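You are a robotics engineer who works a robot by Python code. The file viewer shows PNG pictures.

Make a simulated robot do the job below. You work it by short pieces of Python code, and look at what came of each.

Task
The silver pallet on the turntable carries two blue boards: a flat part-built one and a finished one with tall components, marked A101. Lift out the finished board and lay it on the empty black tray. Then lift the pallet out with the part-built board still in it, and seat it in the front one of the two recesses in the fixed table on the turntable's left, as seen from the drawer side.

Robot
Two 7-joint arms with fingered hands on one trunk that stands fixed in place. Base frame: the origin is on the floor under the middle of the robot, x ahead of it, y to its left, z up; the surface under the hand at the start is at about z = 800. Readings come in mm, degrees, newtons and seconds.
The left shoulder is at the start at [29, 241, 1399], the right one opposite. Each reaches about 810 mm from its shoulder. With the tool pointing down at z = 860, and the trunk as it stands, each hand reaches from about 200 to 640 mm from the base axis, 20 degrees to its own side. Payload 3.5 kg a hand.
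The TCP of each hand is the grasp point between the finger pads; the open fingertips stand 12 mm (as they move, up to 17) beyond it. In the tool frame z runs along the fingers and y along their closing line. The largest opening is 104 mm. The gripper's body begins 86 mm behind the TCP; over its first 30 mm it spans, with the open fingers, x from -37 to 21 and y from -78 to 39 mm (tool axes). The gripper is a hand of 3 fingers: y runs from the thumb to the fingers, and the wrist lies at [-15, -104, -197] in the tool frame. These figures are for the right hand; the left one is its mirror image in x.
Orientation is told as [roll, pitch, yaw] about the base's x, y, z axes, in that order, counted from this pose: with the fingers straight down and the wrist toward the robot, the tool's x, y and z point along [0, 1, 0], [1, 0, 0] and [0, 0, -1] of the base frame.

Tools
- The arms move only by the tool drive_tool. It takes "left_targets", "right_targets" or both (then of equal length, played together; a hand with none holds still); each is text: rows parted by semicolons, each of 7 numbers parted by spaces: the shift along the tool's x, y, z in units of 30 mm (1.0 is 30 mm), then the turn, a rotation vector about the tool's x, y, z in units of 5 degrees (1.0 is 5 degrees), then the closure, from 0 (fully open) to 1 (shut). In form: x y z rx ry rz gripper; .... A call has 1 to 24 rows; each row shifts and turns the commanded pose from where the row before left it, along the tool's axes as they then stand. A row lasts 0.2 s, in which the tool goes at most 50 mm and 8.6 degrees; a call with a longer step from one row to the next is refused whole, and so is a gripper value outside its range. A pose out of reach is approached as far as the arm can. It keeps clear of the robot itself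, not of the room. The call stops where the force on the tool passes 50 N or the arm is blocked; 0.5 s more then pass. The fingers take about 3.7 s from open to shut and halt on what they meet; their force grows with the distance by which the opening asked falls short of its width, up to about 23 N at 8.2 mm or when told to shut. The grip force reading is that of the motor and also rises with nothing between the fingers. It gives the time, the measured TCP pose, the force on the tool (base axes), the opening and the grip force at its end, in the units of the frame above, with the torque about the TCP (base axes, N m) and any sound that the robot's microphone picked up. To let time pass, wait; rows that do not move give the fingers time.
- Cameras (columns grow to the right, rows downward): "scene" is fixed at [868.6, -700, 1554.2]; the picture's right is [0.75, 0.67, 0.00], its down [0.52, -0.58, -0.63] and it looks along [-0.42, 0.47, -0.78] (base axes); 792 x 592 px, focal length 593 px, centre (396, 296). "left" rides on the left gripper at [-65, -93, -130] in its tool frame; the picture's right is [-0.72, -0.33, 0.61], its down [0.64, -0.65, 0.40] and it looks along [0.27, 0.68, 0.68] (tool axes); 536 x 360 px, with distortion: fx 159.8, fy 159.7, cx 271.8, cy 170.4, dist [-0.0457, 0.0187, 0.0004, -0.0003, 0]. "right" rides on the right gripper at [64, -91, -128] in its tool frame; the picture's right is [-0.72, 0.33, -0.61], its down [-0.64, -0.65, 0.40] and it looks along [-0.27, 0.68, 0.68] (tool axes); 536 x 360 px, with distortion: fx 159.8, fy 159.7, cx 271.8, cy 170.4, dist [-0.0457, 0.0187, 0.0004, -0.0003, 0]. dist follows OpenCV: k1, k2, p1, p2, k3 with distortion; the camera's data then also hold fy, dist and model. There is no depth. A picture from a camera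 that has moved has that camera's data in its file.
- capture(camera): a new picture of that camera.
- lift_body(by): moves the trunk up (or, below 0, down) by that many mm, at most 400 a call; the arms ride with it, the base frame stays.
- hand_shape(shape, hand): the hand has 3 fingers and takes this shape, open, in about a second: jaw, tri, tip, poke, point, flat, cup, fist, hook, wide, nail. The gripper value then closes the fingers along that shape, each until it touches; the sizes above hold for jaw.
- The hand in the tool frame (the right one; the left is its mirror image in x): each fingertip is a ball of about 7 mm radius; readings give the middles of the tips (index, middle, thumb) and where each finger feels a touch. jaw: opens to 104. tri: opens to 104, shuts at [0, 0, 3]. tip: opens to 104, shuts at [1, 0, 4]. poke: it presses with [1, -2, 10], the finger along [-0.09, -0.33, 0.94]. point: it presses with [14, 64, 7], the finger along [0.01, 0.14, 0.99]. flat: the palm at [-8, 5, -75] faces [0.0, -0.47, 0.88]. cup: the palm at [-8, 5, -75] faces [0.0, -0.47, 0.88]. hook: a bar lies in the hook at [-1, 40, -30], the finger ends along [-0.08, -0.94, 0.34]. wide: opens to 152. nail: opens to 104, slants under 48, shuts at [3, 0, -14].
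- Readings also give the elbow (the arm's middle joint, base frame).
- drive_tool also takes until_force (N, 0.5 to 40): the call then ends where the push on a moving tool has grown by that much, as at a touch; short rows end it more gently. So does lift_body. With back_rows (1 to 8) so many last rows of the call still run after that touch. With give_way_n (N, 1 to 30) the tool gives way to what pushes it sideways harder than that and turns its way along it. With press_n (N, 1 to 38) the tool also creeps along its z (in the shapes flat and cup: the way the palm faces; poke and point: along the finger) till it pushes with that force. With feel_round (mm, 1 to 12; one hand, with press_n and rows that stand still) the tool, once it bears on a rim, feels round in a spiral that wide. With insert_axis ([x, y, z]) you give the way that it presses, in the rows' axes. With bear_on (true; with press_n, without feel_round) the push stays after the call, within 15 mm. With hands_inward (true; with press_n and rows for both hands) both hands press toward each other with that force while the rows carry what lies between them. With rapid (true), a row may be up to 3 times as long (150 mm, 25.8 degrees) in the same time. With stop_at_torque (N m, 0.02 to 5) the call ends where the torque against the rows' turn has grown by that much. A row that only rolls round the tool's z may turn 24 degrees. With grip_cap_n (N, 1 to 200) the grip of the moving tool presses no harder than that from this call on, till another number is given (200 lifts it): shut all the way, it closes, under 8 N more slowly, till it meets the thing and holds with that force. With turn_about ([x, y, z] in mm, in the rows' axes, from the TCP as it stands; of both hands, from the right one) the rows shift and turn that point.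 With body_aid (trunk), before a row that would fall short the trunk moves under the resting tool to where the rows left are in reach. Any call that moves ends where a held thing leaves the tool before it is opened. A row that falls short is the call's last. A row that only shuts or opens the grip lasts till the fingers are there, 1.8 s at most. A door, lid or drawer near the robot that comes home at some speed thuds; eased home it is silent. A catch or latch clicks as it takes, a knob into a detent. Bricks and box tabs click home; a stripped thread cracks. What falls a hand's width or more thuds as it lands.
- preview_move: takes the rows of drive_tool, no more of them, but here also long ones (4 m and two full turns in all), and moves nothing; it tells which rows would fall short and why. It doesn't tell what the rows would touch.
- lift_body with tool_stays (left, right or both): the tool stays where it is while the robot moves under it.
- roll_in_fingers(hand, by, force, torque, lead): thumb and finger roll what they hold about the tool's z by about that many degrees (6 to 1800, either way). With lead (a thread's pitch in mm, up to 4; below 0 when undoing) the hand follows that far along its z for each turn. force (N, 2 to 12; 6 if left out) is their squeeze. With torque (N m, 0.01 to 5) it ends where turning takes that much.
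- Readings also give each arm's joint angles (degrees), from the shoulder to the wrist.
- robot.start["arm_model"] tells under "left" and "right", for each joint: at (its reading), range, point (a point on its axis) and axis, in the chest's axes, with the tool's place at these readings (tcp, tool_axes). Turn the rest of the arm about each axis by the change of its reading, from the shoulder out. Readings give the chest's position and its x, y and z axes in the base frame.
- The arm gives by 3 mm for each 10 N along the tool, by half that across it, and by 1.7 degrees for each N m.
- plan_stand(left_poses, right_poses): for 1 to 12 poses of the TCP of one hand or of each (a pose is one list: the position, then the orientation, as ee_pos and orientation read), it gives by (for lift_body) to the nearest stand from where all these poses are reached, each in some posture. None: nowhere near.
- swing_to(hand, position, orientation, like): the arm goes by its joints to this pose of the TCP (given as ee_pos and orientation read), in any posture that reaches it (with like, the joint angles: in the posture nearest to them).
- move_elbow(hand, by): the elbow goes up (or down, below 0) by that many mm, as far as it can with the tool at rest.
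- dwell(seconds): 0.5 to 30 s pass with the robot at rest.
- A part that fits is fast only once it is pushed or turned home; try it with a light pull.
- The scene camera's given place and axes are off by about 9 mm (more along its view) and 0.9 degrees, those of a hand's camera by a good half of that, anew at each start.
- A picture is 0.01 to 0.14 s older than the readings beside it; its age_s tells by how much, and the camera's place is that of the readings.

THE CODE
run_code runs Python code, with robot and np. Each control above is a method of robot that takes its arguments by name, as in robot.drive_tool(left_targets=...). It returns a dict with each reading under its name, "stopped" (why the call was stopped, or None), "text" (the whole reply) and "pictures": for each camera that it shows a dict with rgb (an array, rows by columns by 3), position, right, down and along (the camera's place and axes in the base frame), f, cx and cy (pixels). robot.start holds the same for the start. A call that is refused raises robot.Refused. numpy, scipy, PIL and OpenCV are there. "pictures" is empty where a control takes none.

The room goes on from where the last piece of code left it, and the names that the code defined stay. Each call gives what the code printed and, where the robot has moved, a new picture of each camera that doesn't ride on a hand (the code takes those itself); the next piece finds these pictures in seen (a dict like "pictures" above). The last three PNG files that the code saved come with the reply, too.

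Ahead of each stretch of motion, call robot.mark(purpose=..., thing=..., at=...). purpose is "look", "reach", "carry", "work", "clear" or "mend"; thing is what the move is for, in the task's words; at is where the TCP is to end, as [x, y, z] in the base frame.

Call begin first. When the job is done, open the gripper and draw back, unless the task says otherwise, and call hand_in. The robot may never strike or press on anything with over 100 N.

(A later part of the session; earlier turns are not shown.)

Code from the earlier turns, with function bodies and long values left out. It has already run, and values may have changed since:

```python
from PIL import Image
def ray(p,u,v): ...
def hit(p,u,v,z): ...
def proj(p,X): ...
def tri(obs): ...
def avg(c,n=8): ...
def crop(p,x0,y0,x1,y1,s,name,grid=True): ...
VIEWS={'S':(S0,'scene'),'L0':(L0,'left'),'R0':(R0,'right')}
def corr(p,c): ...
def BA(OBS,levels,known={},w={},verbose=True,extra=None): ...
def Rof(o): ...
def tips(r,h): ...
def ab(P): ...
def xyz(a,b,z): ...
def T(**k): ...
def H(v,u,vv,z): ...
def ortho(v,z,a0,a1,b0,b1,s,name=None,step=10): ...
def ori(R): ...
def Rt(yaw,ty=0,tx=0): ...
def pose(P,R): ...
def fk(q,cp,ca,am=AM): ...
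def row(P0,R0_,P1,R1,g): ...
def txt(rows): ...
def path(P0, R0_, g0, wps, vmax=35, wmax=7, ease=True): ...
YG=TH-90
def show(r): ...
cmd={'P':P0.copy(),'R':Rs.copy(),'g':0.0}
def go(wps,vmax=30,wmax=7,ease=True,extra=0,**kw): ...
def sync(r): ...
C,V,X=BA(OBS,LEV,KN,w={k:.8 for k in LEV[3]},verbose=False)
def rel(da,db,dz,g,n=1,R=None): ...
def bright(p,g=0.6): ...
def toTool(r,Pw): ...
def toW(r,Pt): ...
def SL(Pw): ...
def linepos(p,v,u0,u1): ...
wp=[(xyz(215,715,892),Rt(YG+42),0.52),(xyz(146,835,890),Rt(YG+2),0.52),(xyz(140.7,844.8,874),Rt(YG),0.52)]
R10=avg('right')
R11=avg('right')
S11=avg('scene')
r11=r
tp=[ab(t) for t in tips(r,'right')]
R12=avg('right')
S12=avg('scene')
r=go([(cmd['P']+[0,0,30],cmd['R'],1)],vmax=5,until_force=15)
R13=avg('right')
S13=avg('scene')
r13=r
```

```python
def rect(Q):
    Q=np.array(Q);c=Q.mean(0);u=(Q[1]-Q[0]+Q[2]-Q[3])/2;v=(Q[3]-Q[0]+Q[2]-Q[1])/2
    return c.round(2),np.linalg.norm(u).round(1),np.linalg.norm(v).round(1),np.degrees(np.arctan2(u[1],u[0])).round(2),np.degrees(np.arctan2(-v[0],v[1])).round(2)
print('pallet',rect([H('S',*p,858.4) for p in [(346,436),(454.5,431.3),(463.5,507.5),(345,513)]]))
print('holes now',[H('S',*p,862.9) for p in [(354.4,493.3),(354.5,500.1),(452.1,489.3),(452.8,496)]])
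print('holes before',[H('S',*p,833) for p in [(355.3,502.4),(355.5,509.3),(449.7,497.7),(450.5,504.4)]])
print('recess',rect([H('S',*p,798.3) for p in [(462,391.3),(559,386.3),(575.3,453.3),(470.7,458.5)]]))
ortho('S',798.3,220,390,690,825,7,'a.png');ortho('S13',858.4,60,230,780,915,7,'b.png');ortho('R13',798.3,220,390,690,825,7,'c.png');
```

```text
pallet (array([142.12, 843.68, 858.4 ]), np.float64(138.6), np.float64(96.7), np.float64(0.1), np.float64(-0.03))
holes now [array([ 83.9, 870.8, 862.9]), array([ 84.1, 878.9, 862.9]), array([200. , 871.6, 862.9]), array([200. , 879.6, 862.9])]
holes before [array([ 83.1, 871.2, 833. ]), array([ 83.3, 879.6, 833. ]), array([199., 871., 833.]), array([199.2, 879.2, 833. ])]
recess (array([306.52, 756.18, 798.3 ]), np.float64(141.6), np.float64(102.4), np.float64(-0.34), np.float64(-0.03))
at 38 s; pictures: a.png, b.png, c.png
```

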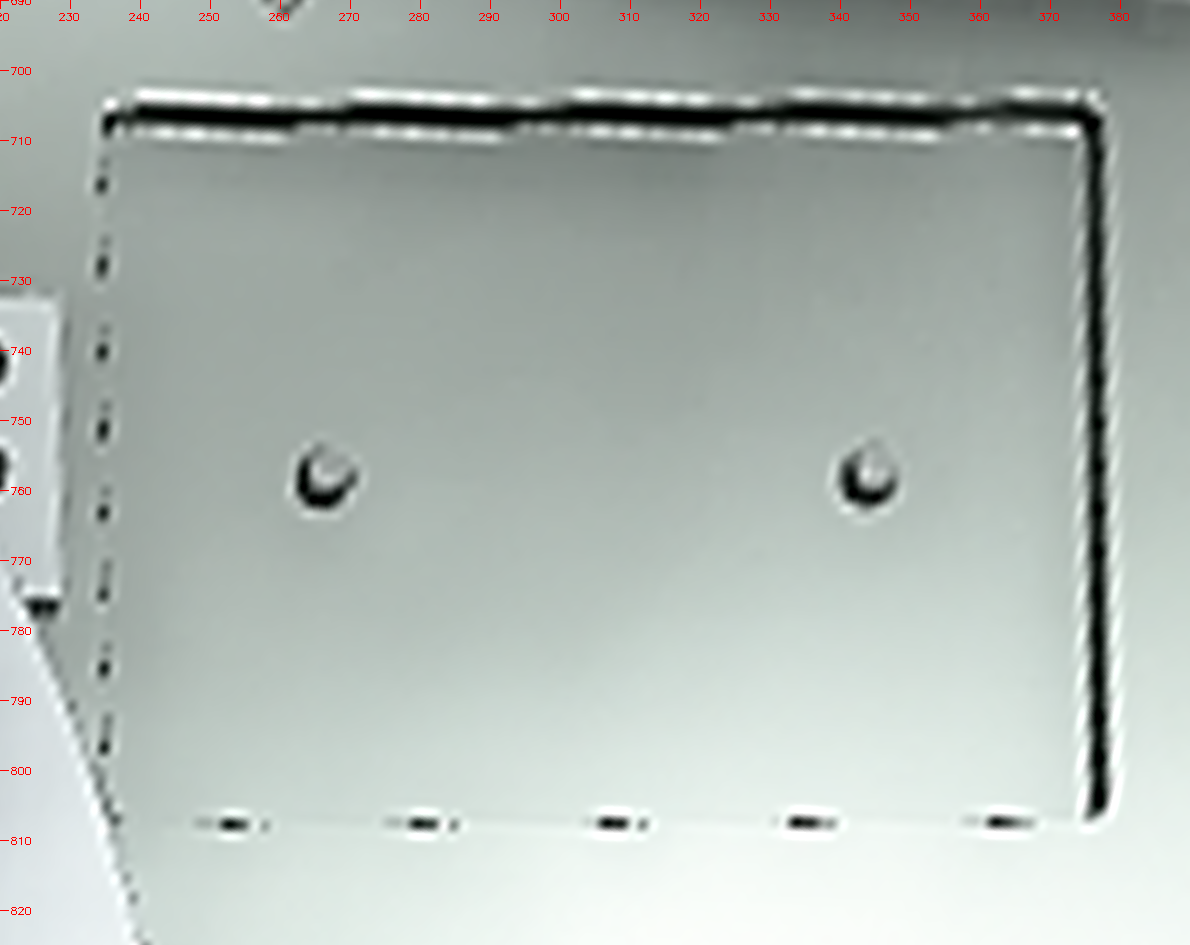

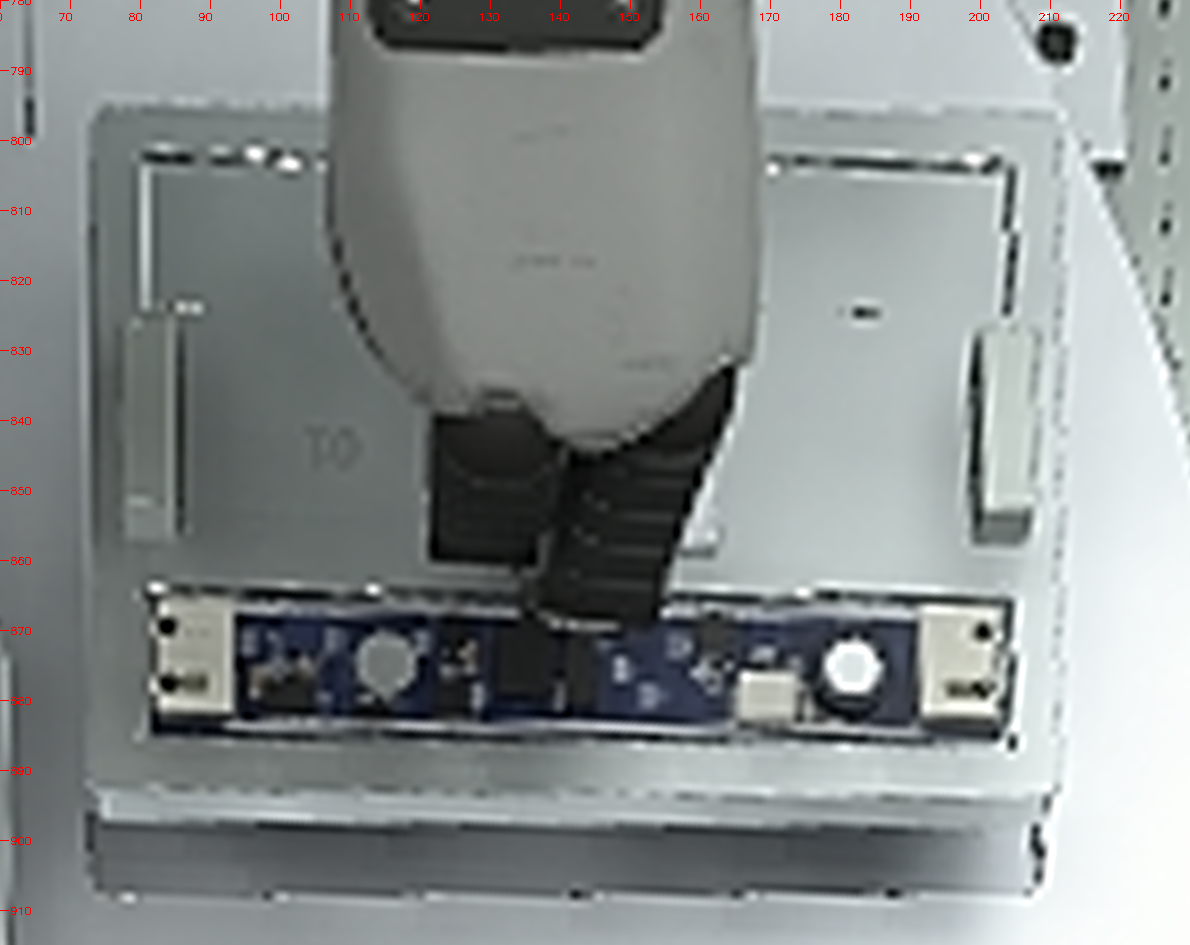

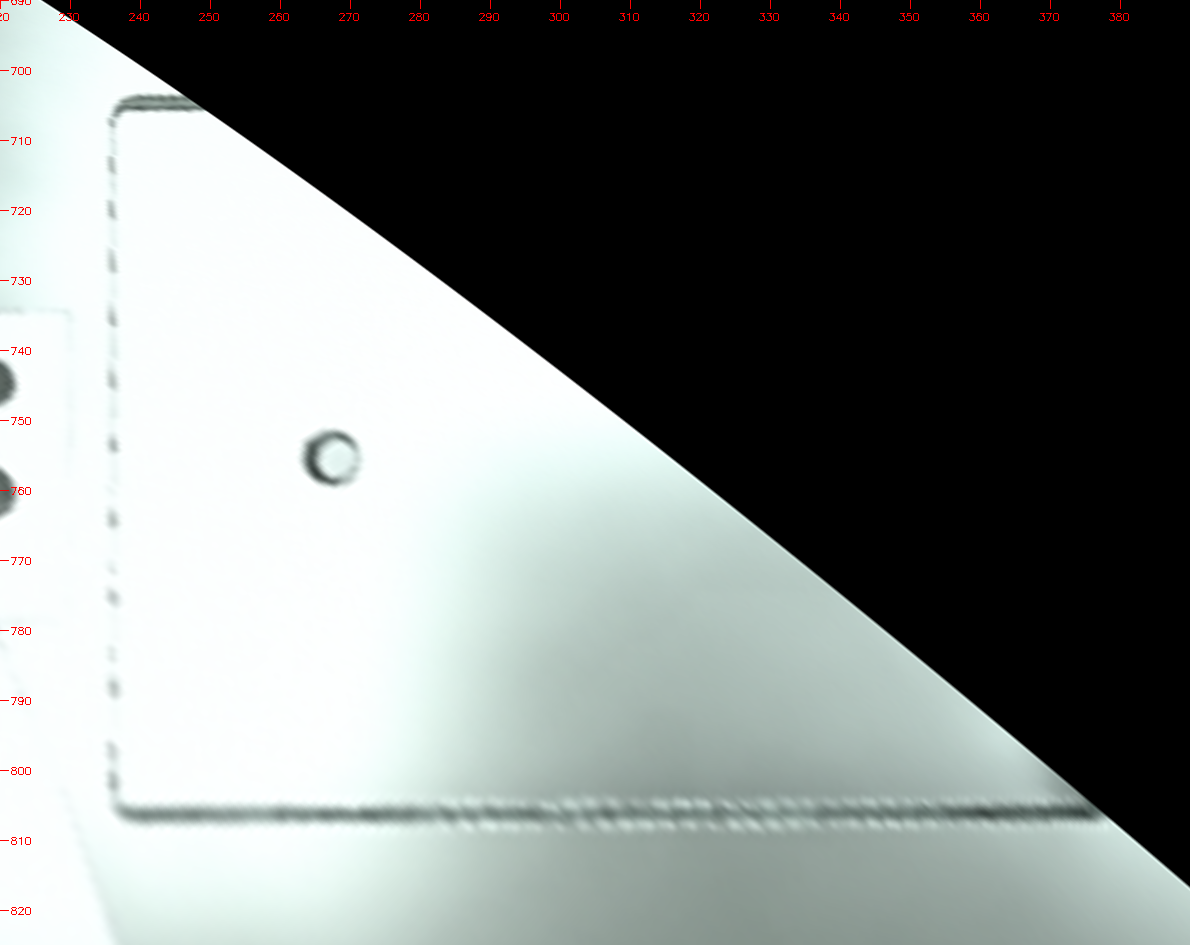

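```python
sync(r13)
Rq=Rof([-0.25,-0.2,-44.95])
wp=[(xyz(225,800,881),Rq,1),(xyz(298,761,874),Rq,1),(xyz(305.6,757.3,858),Rq,1),(xyz(305.6,757.3,835),Rq,1)]
rows=path(cmd['P'],cmd['R'],1,wp,vmax=14)
pv=robot.preview_move(right_targets=txt(rows))['text'];print(len(rows),pv)
if pv.startswith('every row'):
    r=go(wp,vmax=14)
    R14=avg('right');S14=avg('scene');r14=r
    for k,p,c in [('R14',R14,'right'),('S14',S14,'scene')]: VIEWS[k]=(p,c);V[k]=corr(p,C[c])
    zt_=r['right_ee_pos'][2]-16.9
    ortho('S14',zt_,220,390,690,825,7,'a.png');ortho('R14',zt_,220,390,690,825,7,'b.png');crop(R14,160,120,320,280,7,'c.png')
```

```text
18 every row is in reach
right fingertips at the last pose, as now bent (base frame): [[761.0, -334.0, 832.0], [740.0, -326.0, 894.0], [734.0, -307.0, 834.0]]
stopped: None
ab [303.4 754.9 835.4] pos [747.1, -322.1, 835.4] ori [-0.2, -0.3, -44.9] F [0.2, -0.2, -4.4] T [-0.02, 0.0, -0.01] w 23.4 gf 23.2
tips [[-0.4, 17.2, 4.0], [-9.0, -3.4, -57.7], [-0.7, -19.9, 1.8]] [[303.1, 772.1, 831.5], [294.6, 751.2, 893.1], [302.6, 735.0, 833.5]]
q [94.8, 26.4, -51.8, 63.0, 26.9, -95.9, 63.4] elbow [413.6, -352.0, 947.8] chest [120.6, -0.3, 1008.2]
right_touch [[0.5, 14.0, 3.8], None, [0.3, -15.7, 2.6]]
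right joints allow a turn about the tool's z of [30.0, -90.0]
at 42 s; pictures: scene, a.png, b.png, c.png
```

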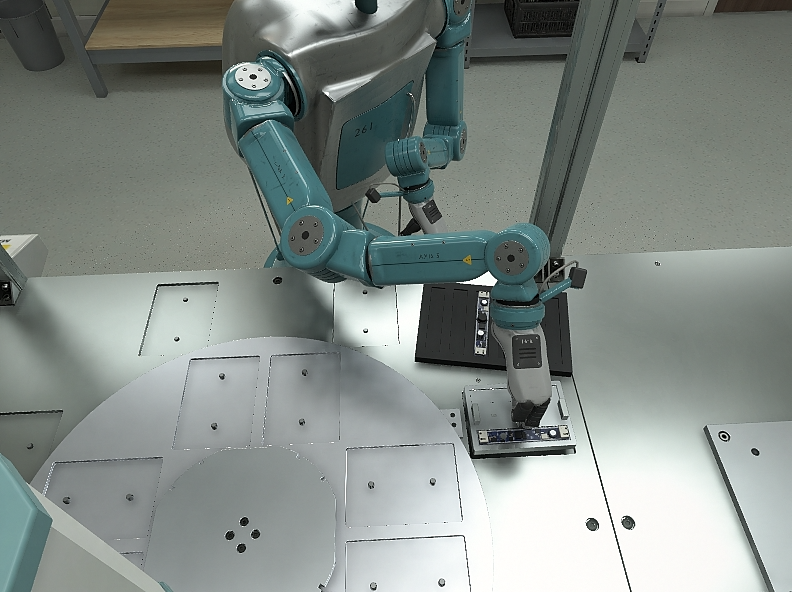

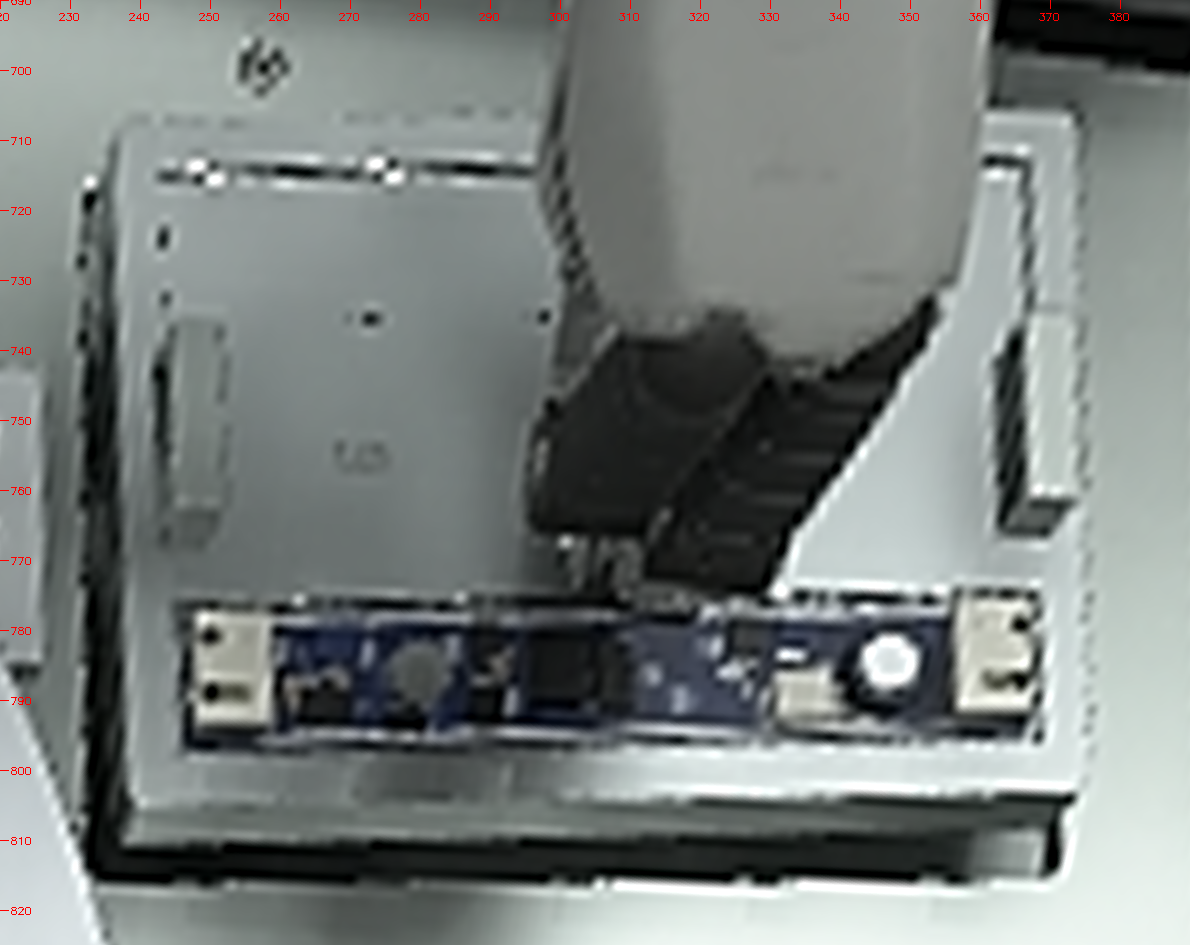

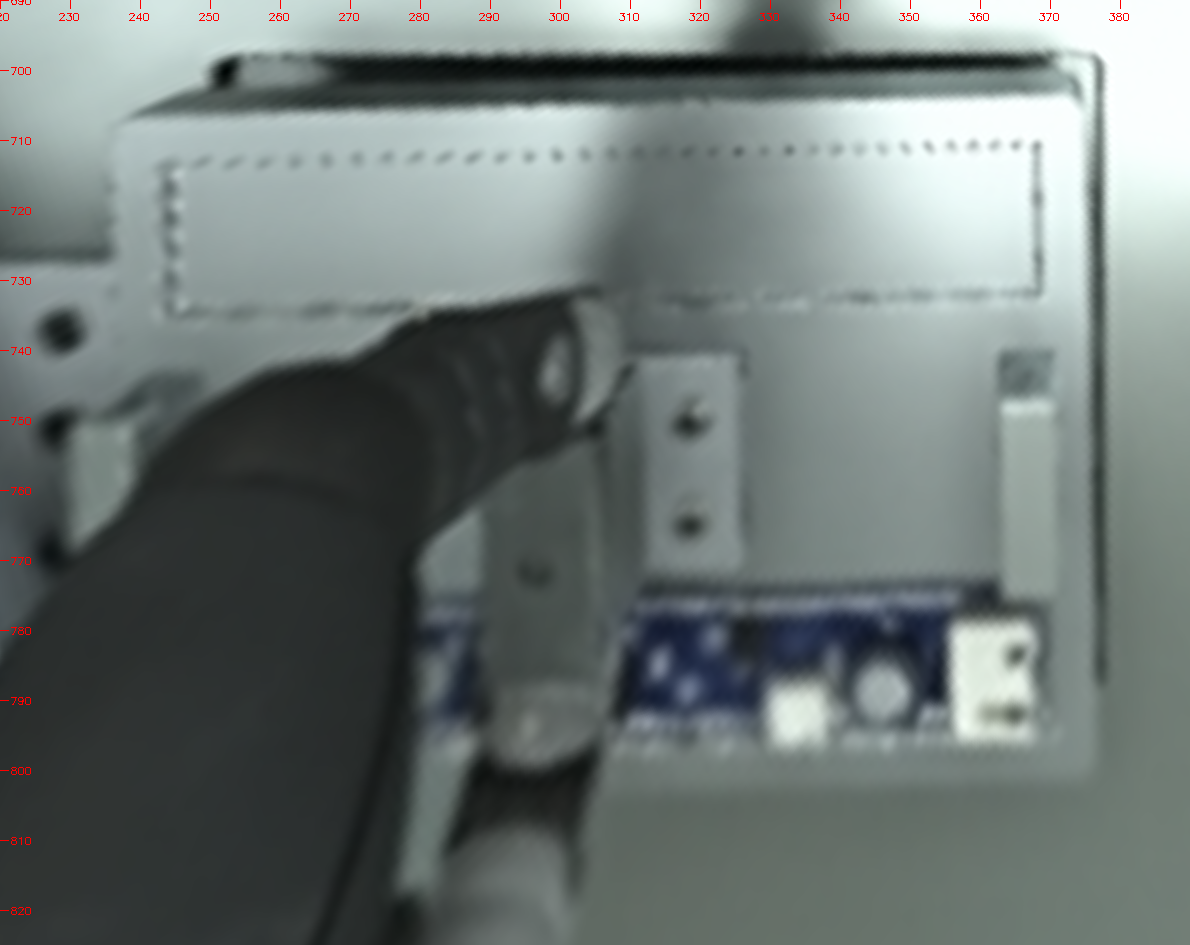

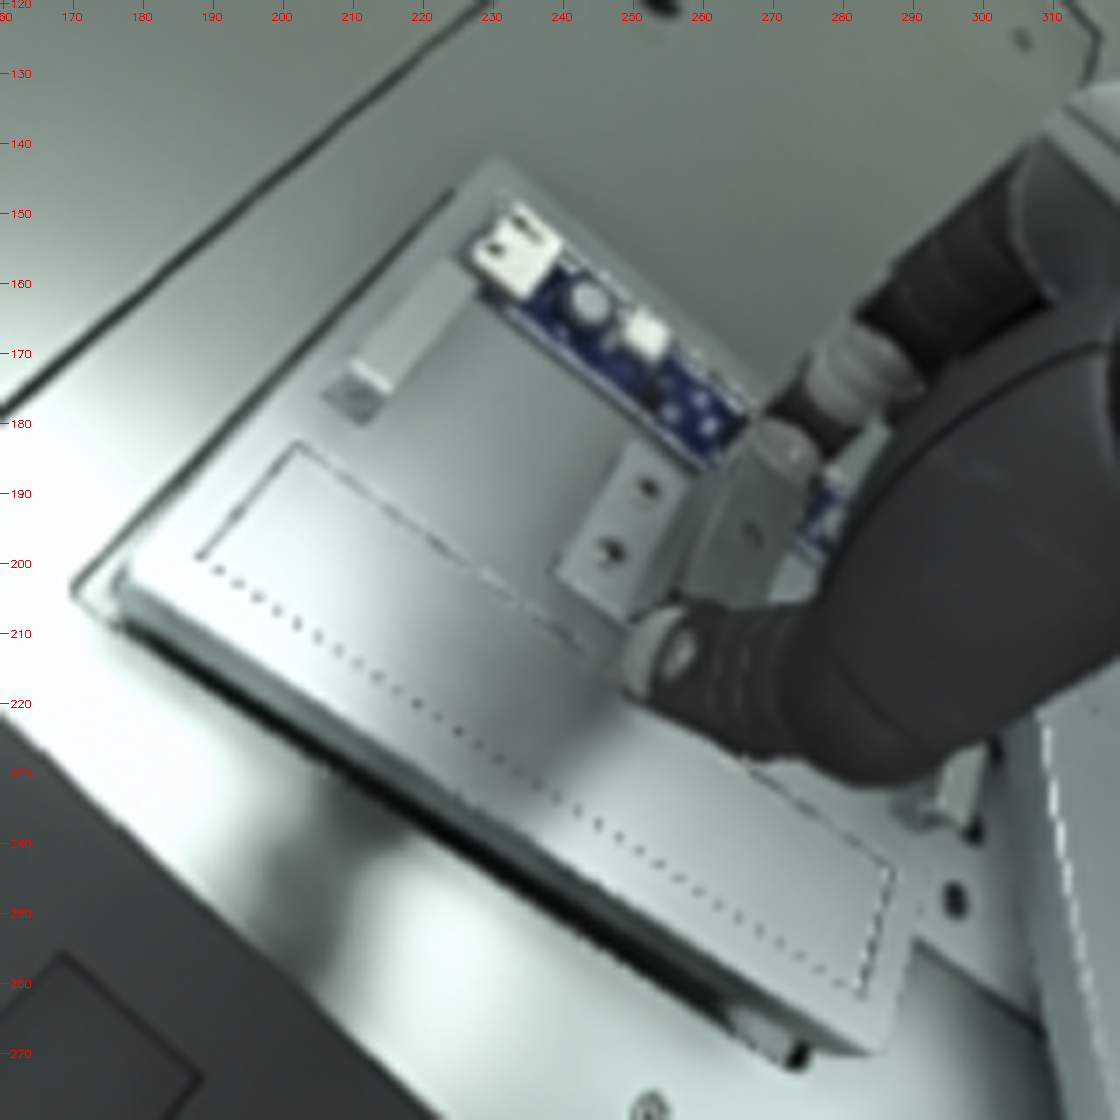

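```python
sync(r14)
Rq2=Rof([-0.2,-0.3,-45.9])
Pb=cmd['P']+xyz(0,1.15,0)
r=go([(Pb-[0,0,4],Rq2,1),(Pb-[0,0,20],Rq2,1)],vmax=1.5,wmax=0.5,ease=False,until_force=7)
R15=avg('right');S15=avg('scene');r15=r
for k,p,c in [('R15',R15,'right'),('S15',S15,'scene')]: VIEWS[k]=(p,c);V[k]=corr(p,C[c])
zt_=r['right_ee_pos'][2]-16.9
ortho('S15',zt_,220,390,690,825,7,'a.png');ortho('R15',zt_,220,390,690,825,7,'b.png');crop(R15,160,120,320,280,7,'c.png')
```

```text
stopped: stopped in row 14 (right hand): the force on the tool changed by as much as was asked; the commanded pose now lies on the row's line, as far along as the tool got
ab [303.8 756.7 822.8] pos [748.7, -323.1, 822.8] ori [-0.1, -0.2, -45.9] F [0.3, -0.8, -1.0] T [-0.01, 0.0, -0.03] w 23.4 gf 23.1
tips [[-0.4, 17.2, 4.0], [-9.0, -3.4, -57.7], [-0.7, -19.9, 1.8]] [[303.2, 773.9, 818.9], [295.0, 753.0, 880.5], [303.4, 736.8, 820.9]]
q [93.5, 26.0, -51.8, 62.1, 26.0, -95.0, 64.6] elbow [414.2, -353.5, 941.2] chest [120.4, -0.1, 1008.2]
right_touch [[-0.5, 14.4, 3.5], None, [-0.6, -16.2, 1.7]]
right joints allow a turn about the tool's z of [30.0, -90.0]
stopped in row 14 (right hand) the force on the tool changed by as much as was asked; the commanded pose now lies on the row's line, as far along as the tool got
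at 45 s; pictures: scene, a.png, b.png, c.png
```

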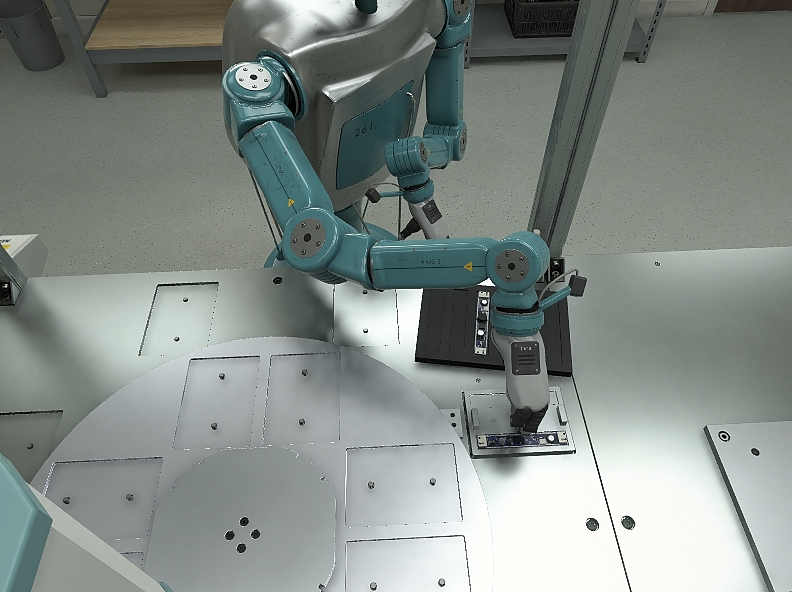

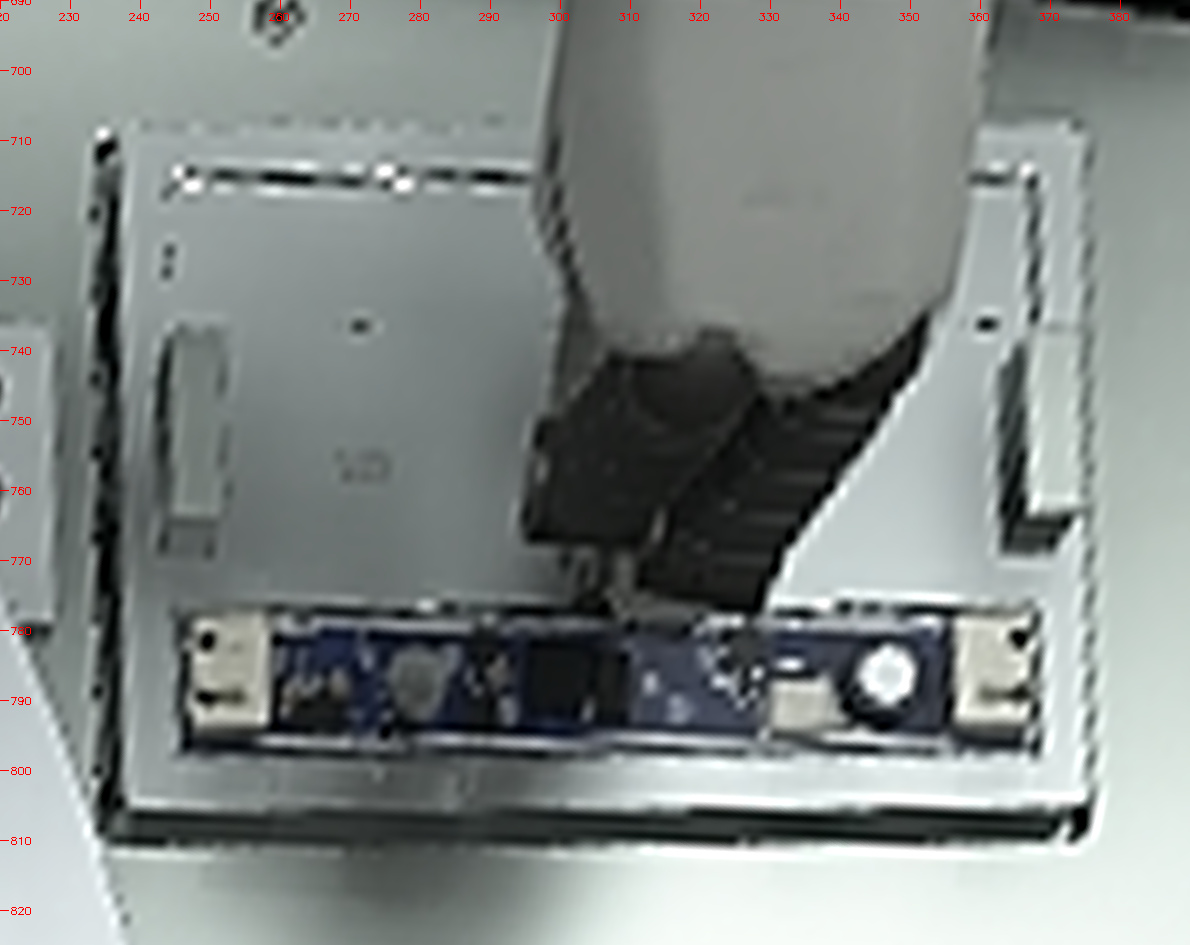

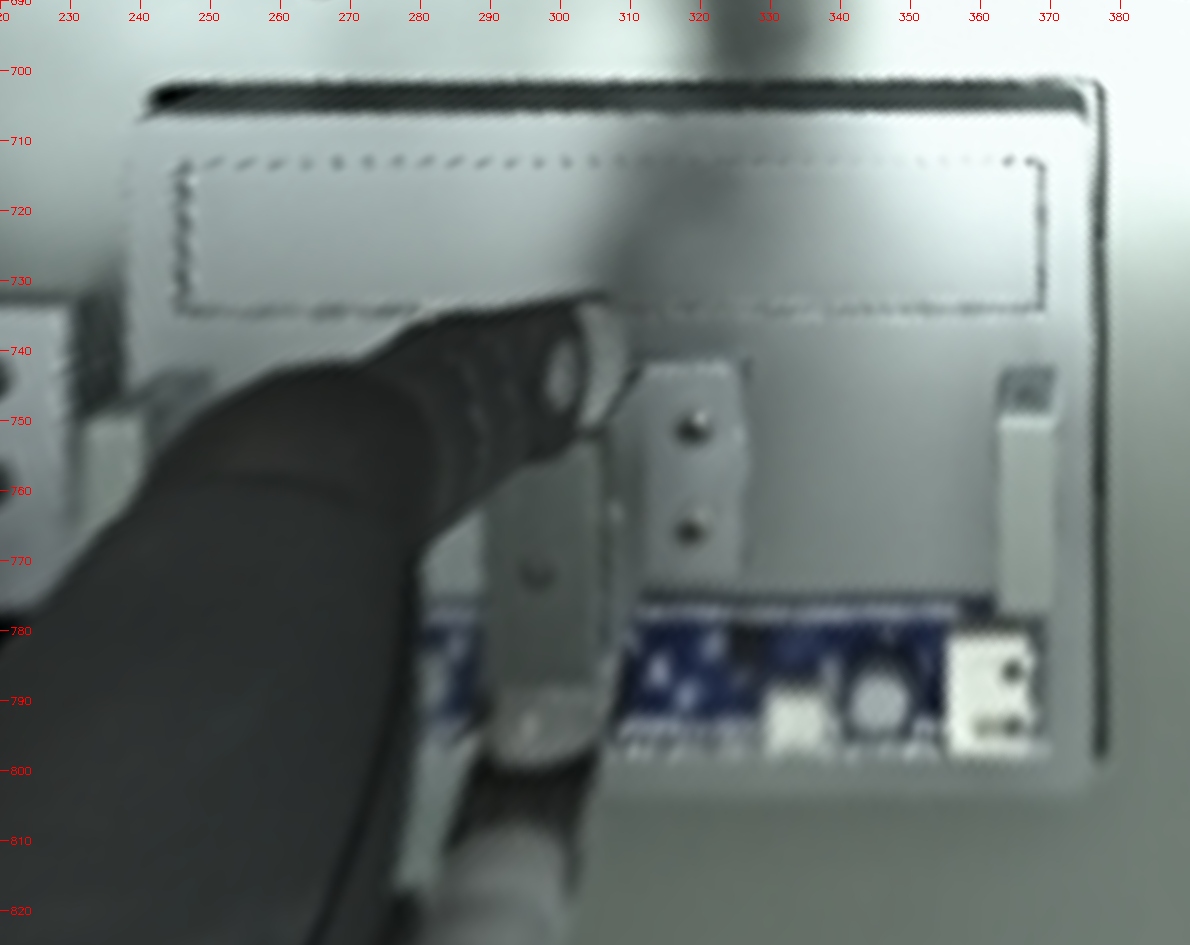

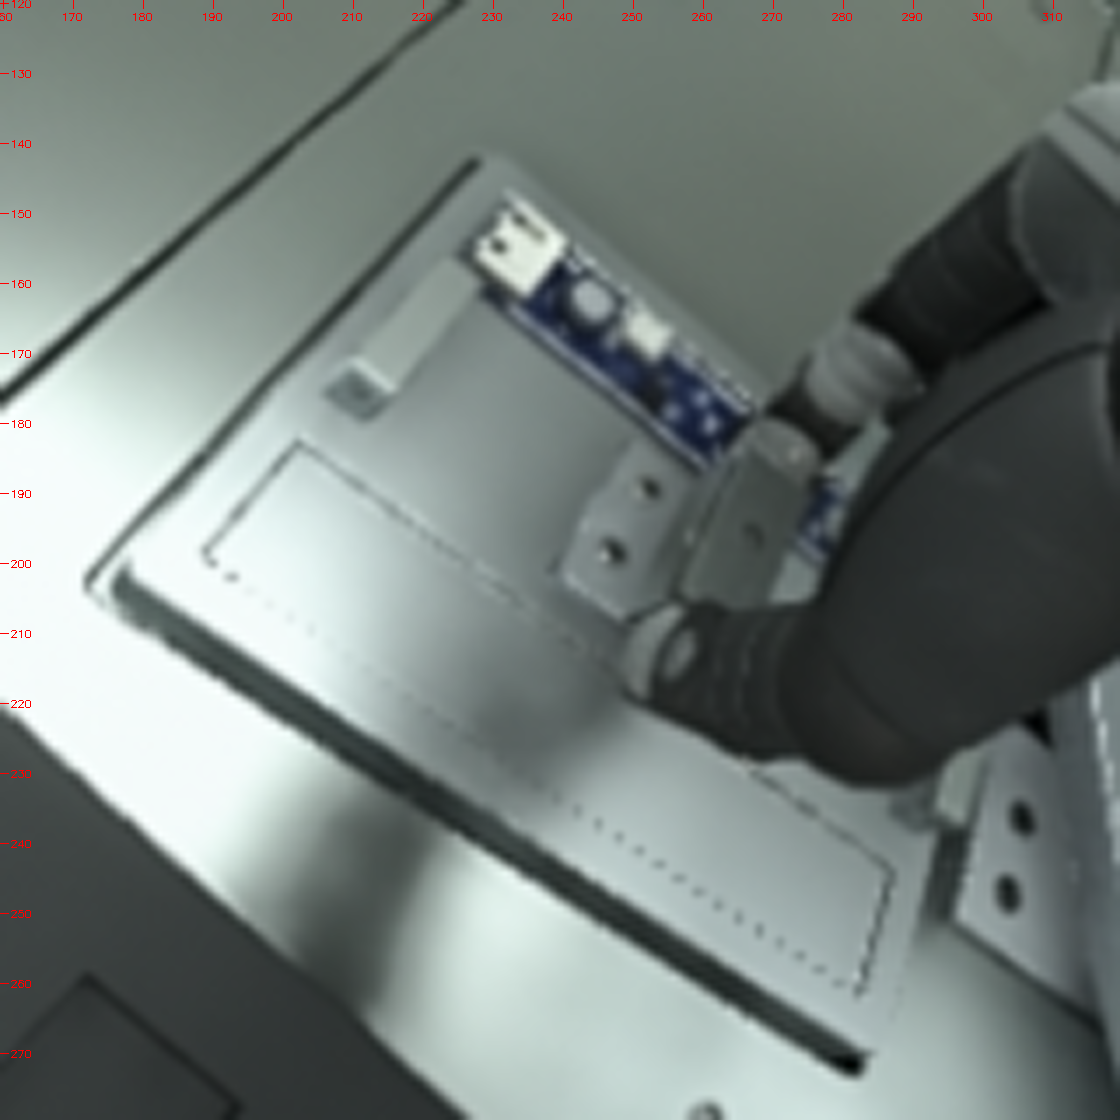

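```python
VIEWS['R10']=(R10,'right');V['R10']=corr(R10,C['right'])
for k in ['R1','R4','R8','R9','R10','R13','R14','R15','S']: print(k,ab(V[k]['position']).round(1))
ortho('R1',798.3,220,390,690,825,7,'a.png');ortho('R9',798.3,220,390,690,825,7,'b.png');ortho('R4',798.3,220,390,690,825,7,'c.png');
```

```text
R1 [ 128.5  633.3 1097.4]
R4 [177.7 710.4 983.4]
R8 [180.8 548.5 969.3]
R9 [182.4 544.  966.4]
R10 [ 185.   545.9 1001.1]
R13 [ 205.9  744.4 1016.6]
R14 [369.1 653.2 975.6]
R15 [370.7 656.  961.7]
S [ 128.8 1124.4 1558.6]
at 45 s; pictures: a.png, b.png, c.png
```

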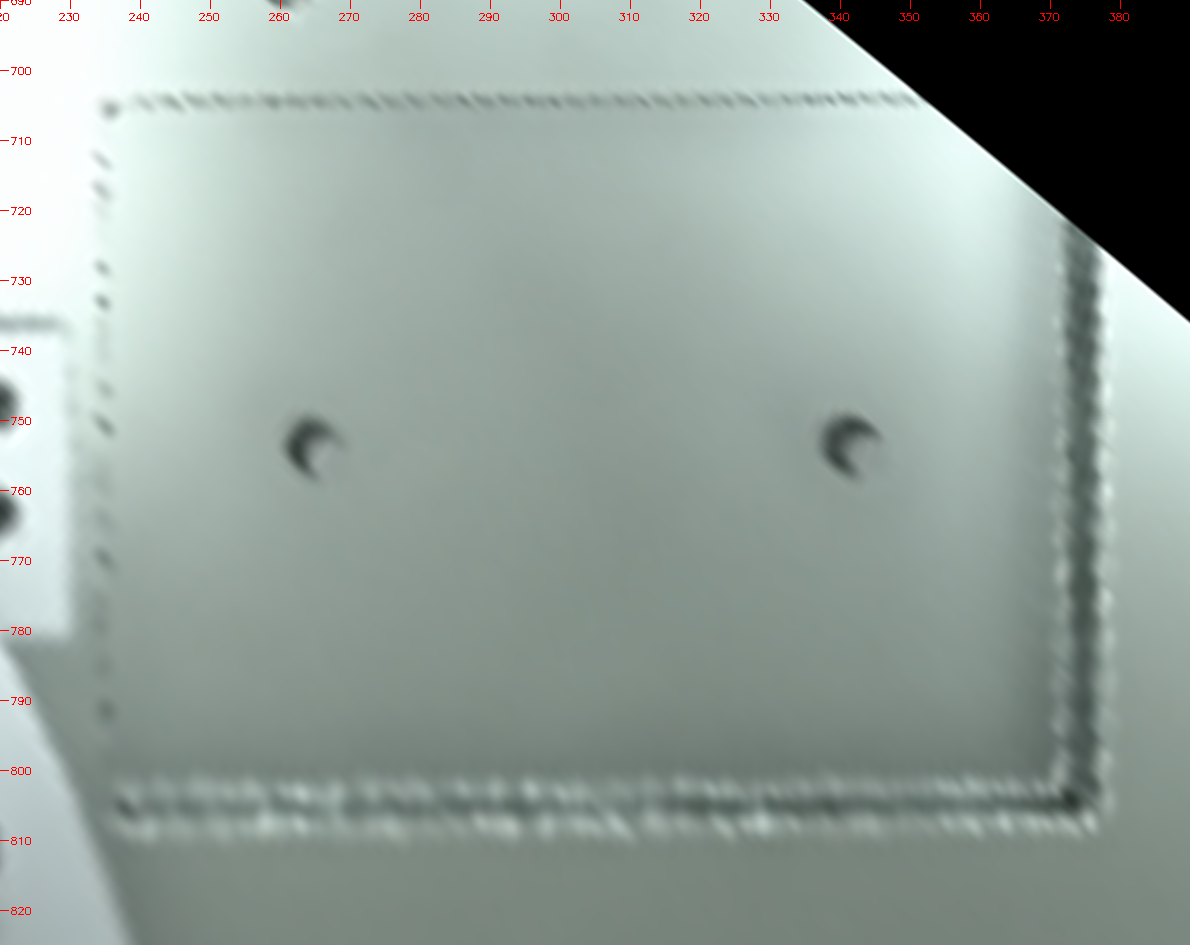

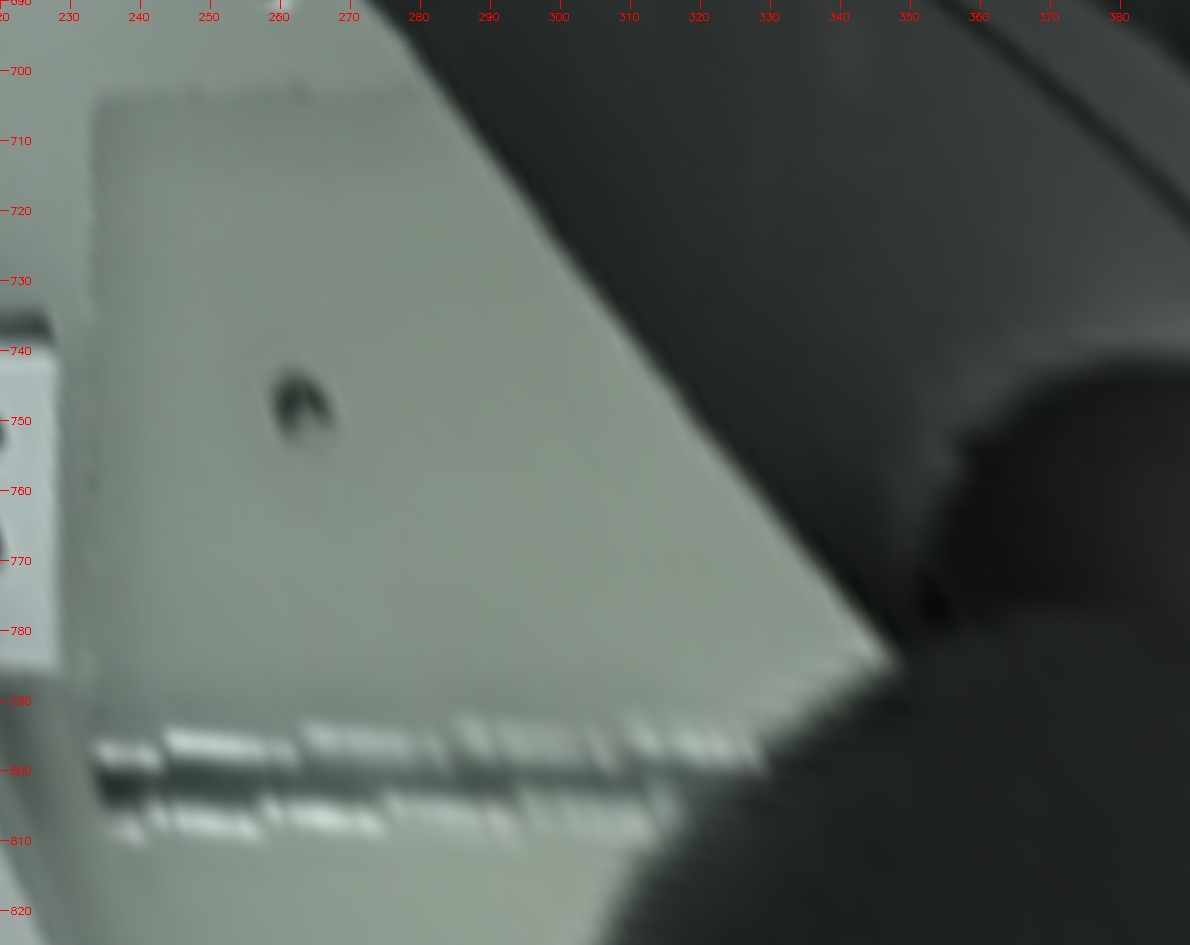

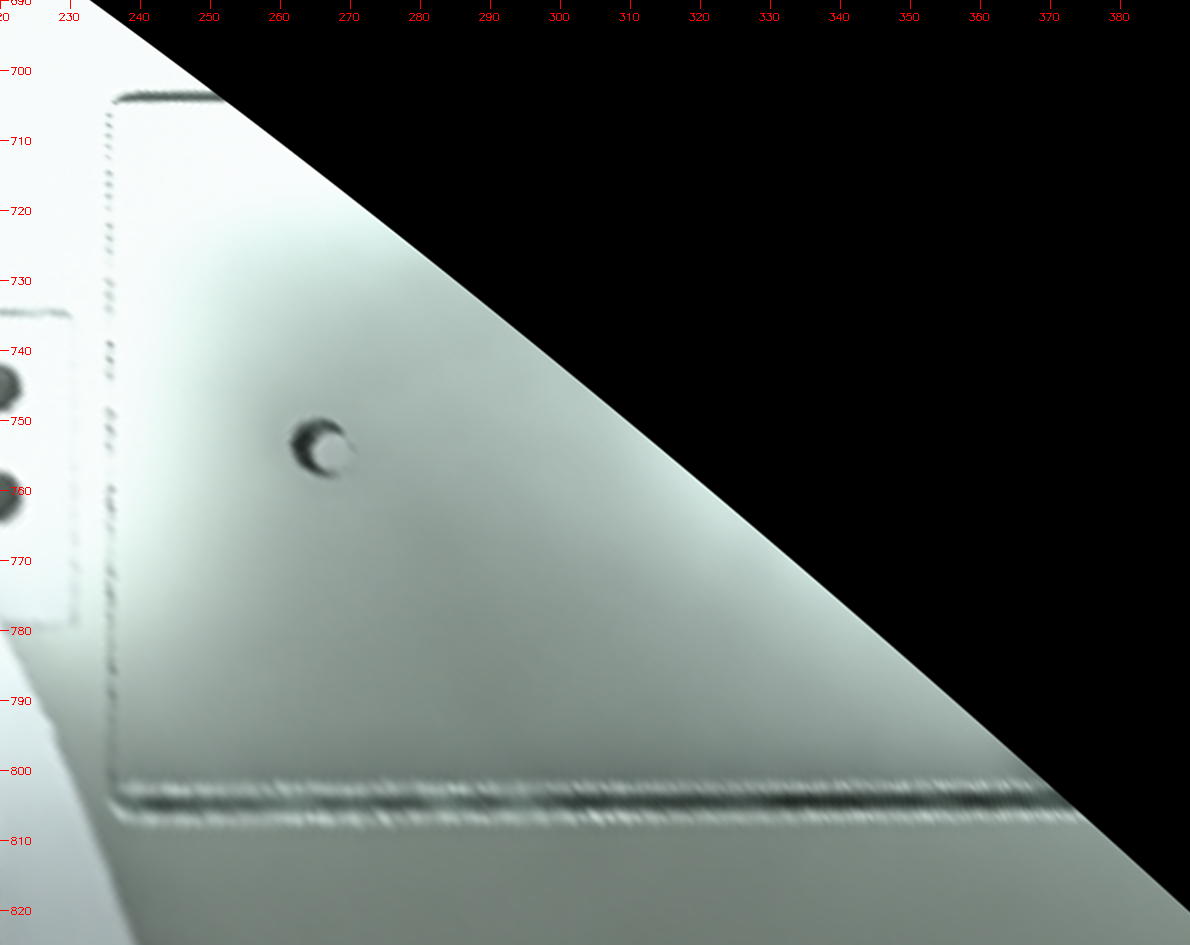

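```python
a=ortho('R13',858.4,65,125,780,810,14,None,5);b=ortho('R14',818.5,230,290,690,720,14,None,5);c=ortho('R15',805.9,230,290,690,720,14,None,5);d=ortho('R12',828.5,65,125,780,810,14,None,5)
Image.fromarray(np.vstack([np.hstack([a,b]),np.hstack([d,c])])).save('a.png')
a=ortho('S13',858.4,65,125,880,910,14,None,5);b=ortho('S14',818.5,320,380,790,820,14,None,5);c=ortho('S15',805.9,320,380,790,820,14,None,5);d=ortho('S',828.5,65,125,880,910,14,None,5)
Image.fromarray(np.vstack([np.hstack([a,b]),np.hstack([d,c])])).save('b.png')
def dark(p,u,v,rad=1):
    g=p['rgb'].astype(float).mean(2);u=int(round(u));v=int(round(v))
    w=g[v-1:v+2,u-1:u+2];j,i=np.unravel_index(np.argmin(w),w.shape);u+=i-1;v+=j-1
    w=g[v-rad:v+rad+1,u-rad:u+rad+1];w=w.max()-w;yy,xx=np.mgrid[-rad:rad+1,-rad:rad+1]
    return (u+(w*xx).sum()/w.sum(),v+(w*yy).sum()/w.sum())
for k,Pg in [('12',(199,871,833)),('13',(200,871.6,863)),('14',(365,781,823)),('15',(364.5,783,810.4))]:
    s=dark(V['S'+k],*proj(V['S'],xyz(*Pg)));h=dark(V['R'+k],230.7,154.5)
    print(k,np.round(s,1),np.round(h,1),T(**{'S'+k:s,'R'+k:h}))
print(T(S=(477.8,379.8),R15=(260.5,279)),T(S=(452.2,414.5),R15=(303.7,247)),T(S=(453.4,424.3),R15=(305.5,236.4)))
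```

```text
12 [449.9 497.5] [230.9 154.6] (array([199.3, 870.7, 832.8]), [[0.0, 0.0], [0.0, 0.0]])
13 [452.  489.5] [230.8 154.6] (array([200.5, 871.9, 863.2]), [[0.6, 0.0], [0.4, 0.4]])
14 [565.4 427.9] [230. 155.] (array([365.1, 780.7, 821.7]), [[0.3, 0.0], [0.2, 0.3]])
15 [564.  433.1] [230.7 154.7] (array([364.8, 782.6, 809.9]), [[-0.0, -0.0], [-0.0, -0.0]])
(array([261.3, 688.5, 798.7]), [[0.3, 0.3], [0.2, 0.6]]) (array([216.9, 745.1, 805.1]), [[0.0, 0.0], [0.0, 0.0]]) (array([217.1, 760. , 804.9]), [[0.1, 0.1], [0.0, 0.1]])
at 45 s; pictures: a.png, b.png
```

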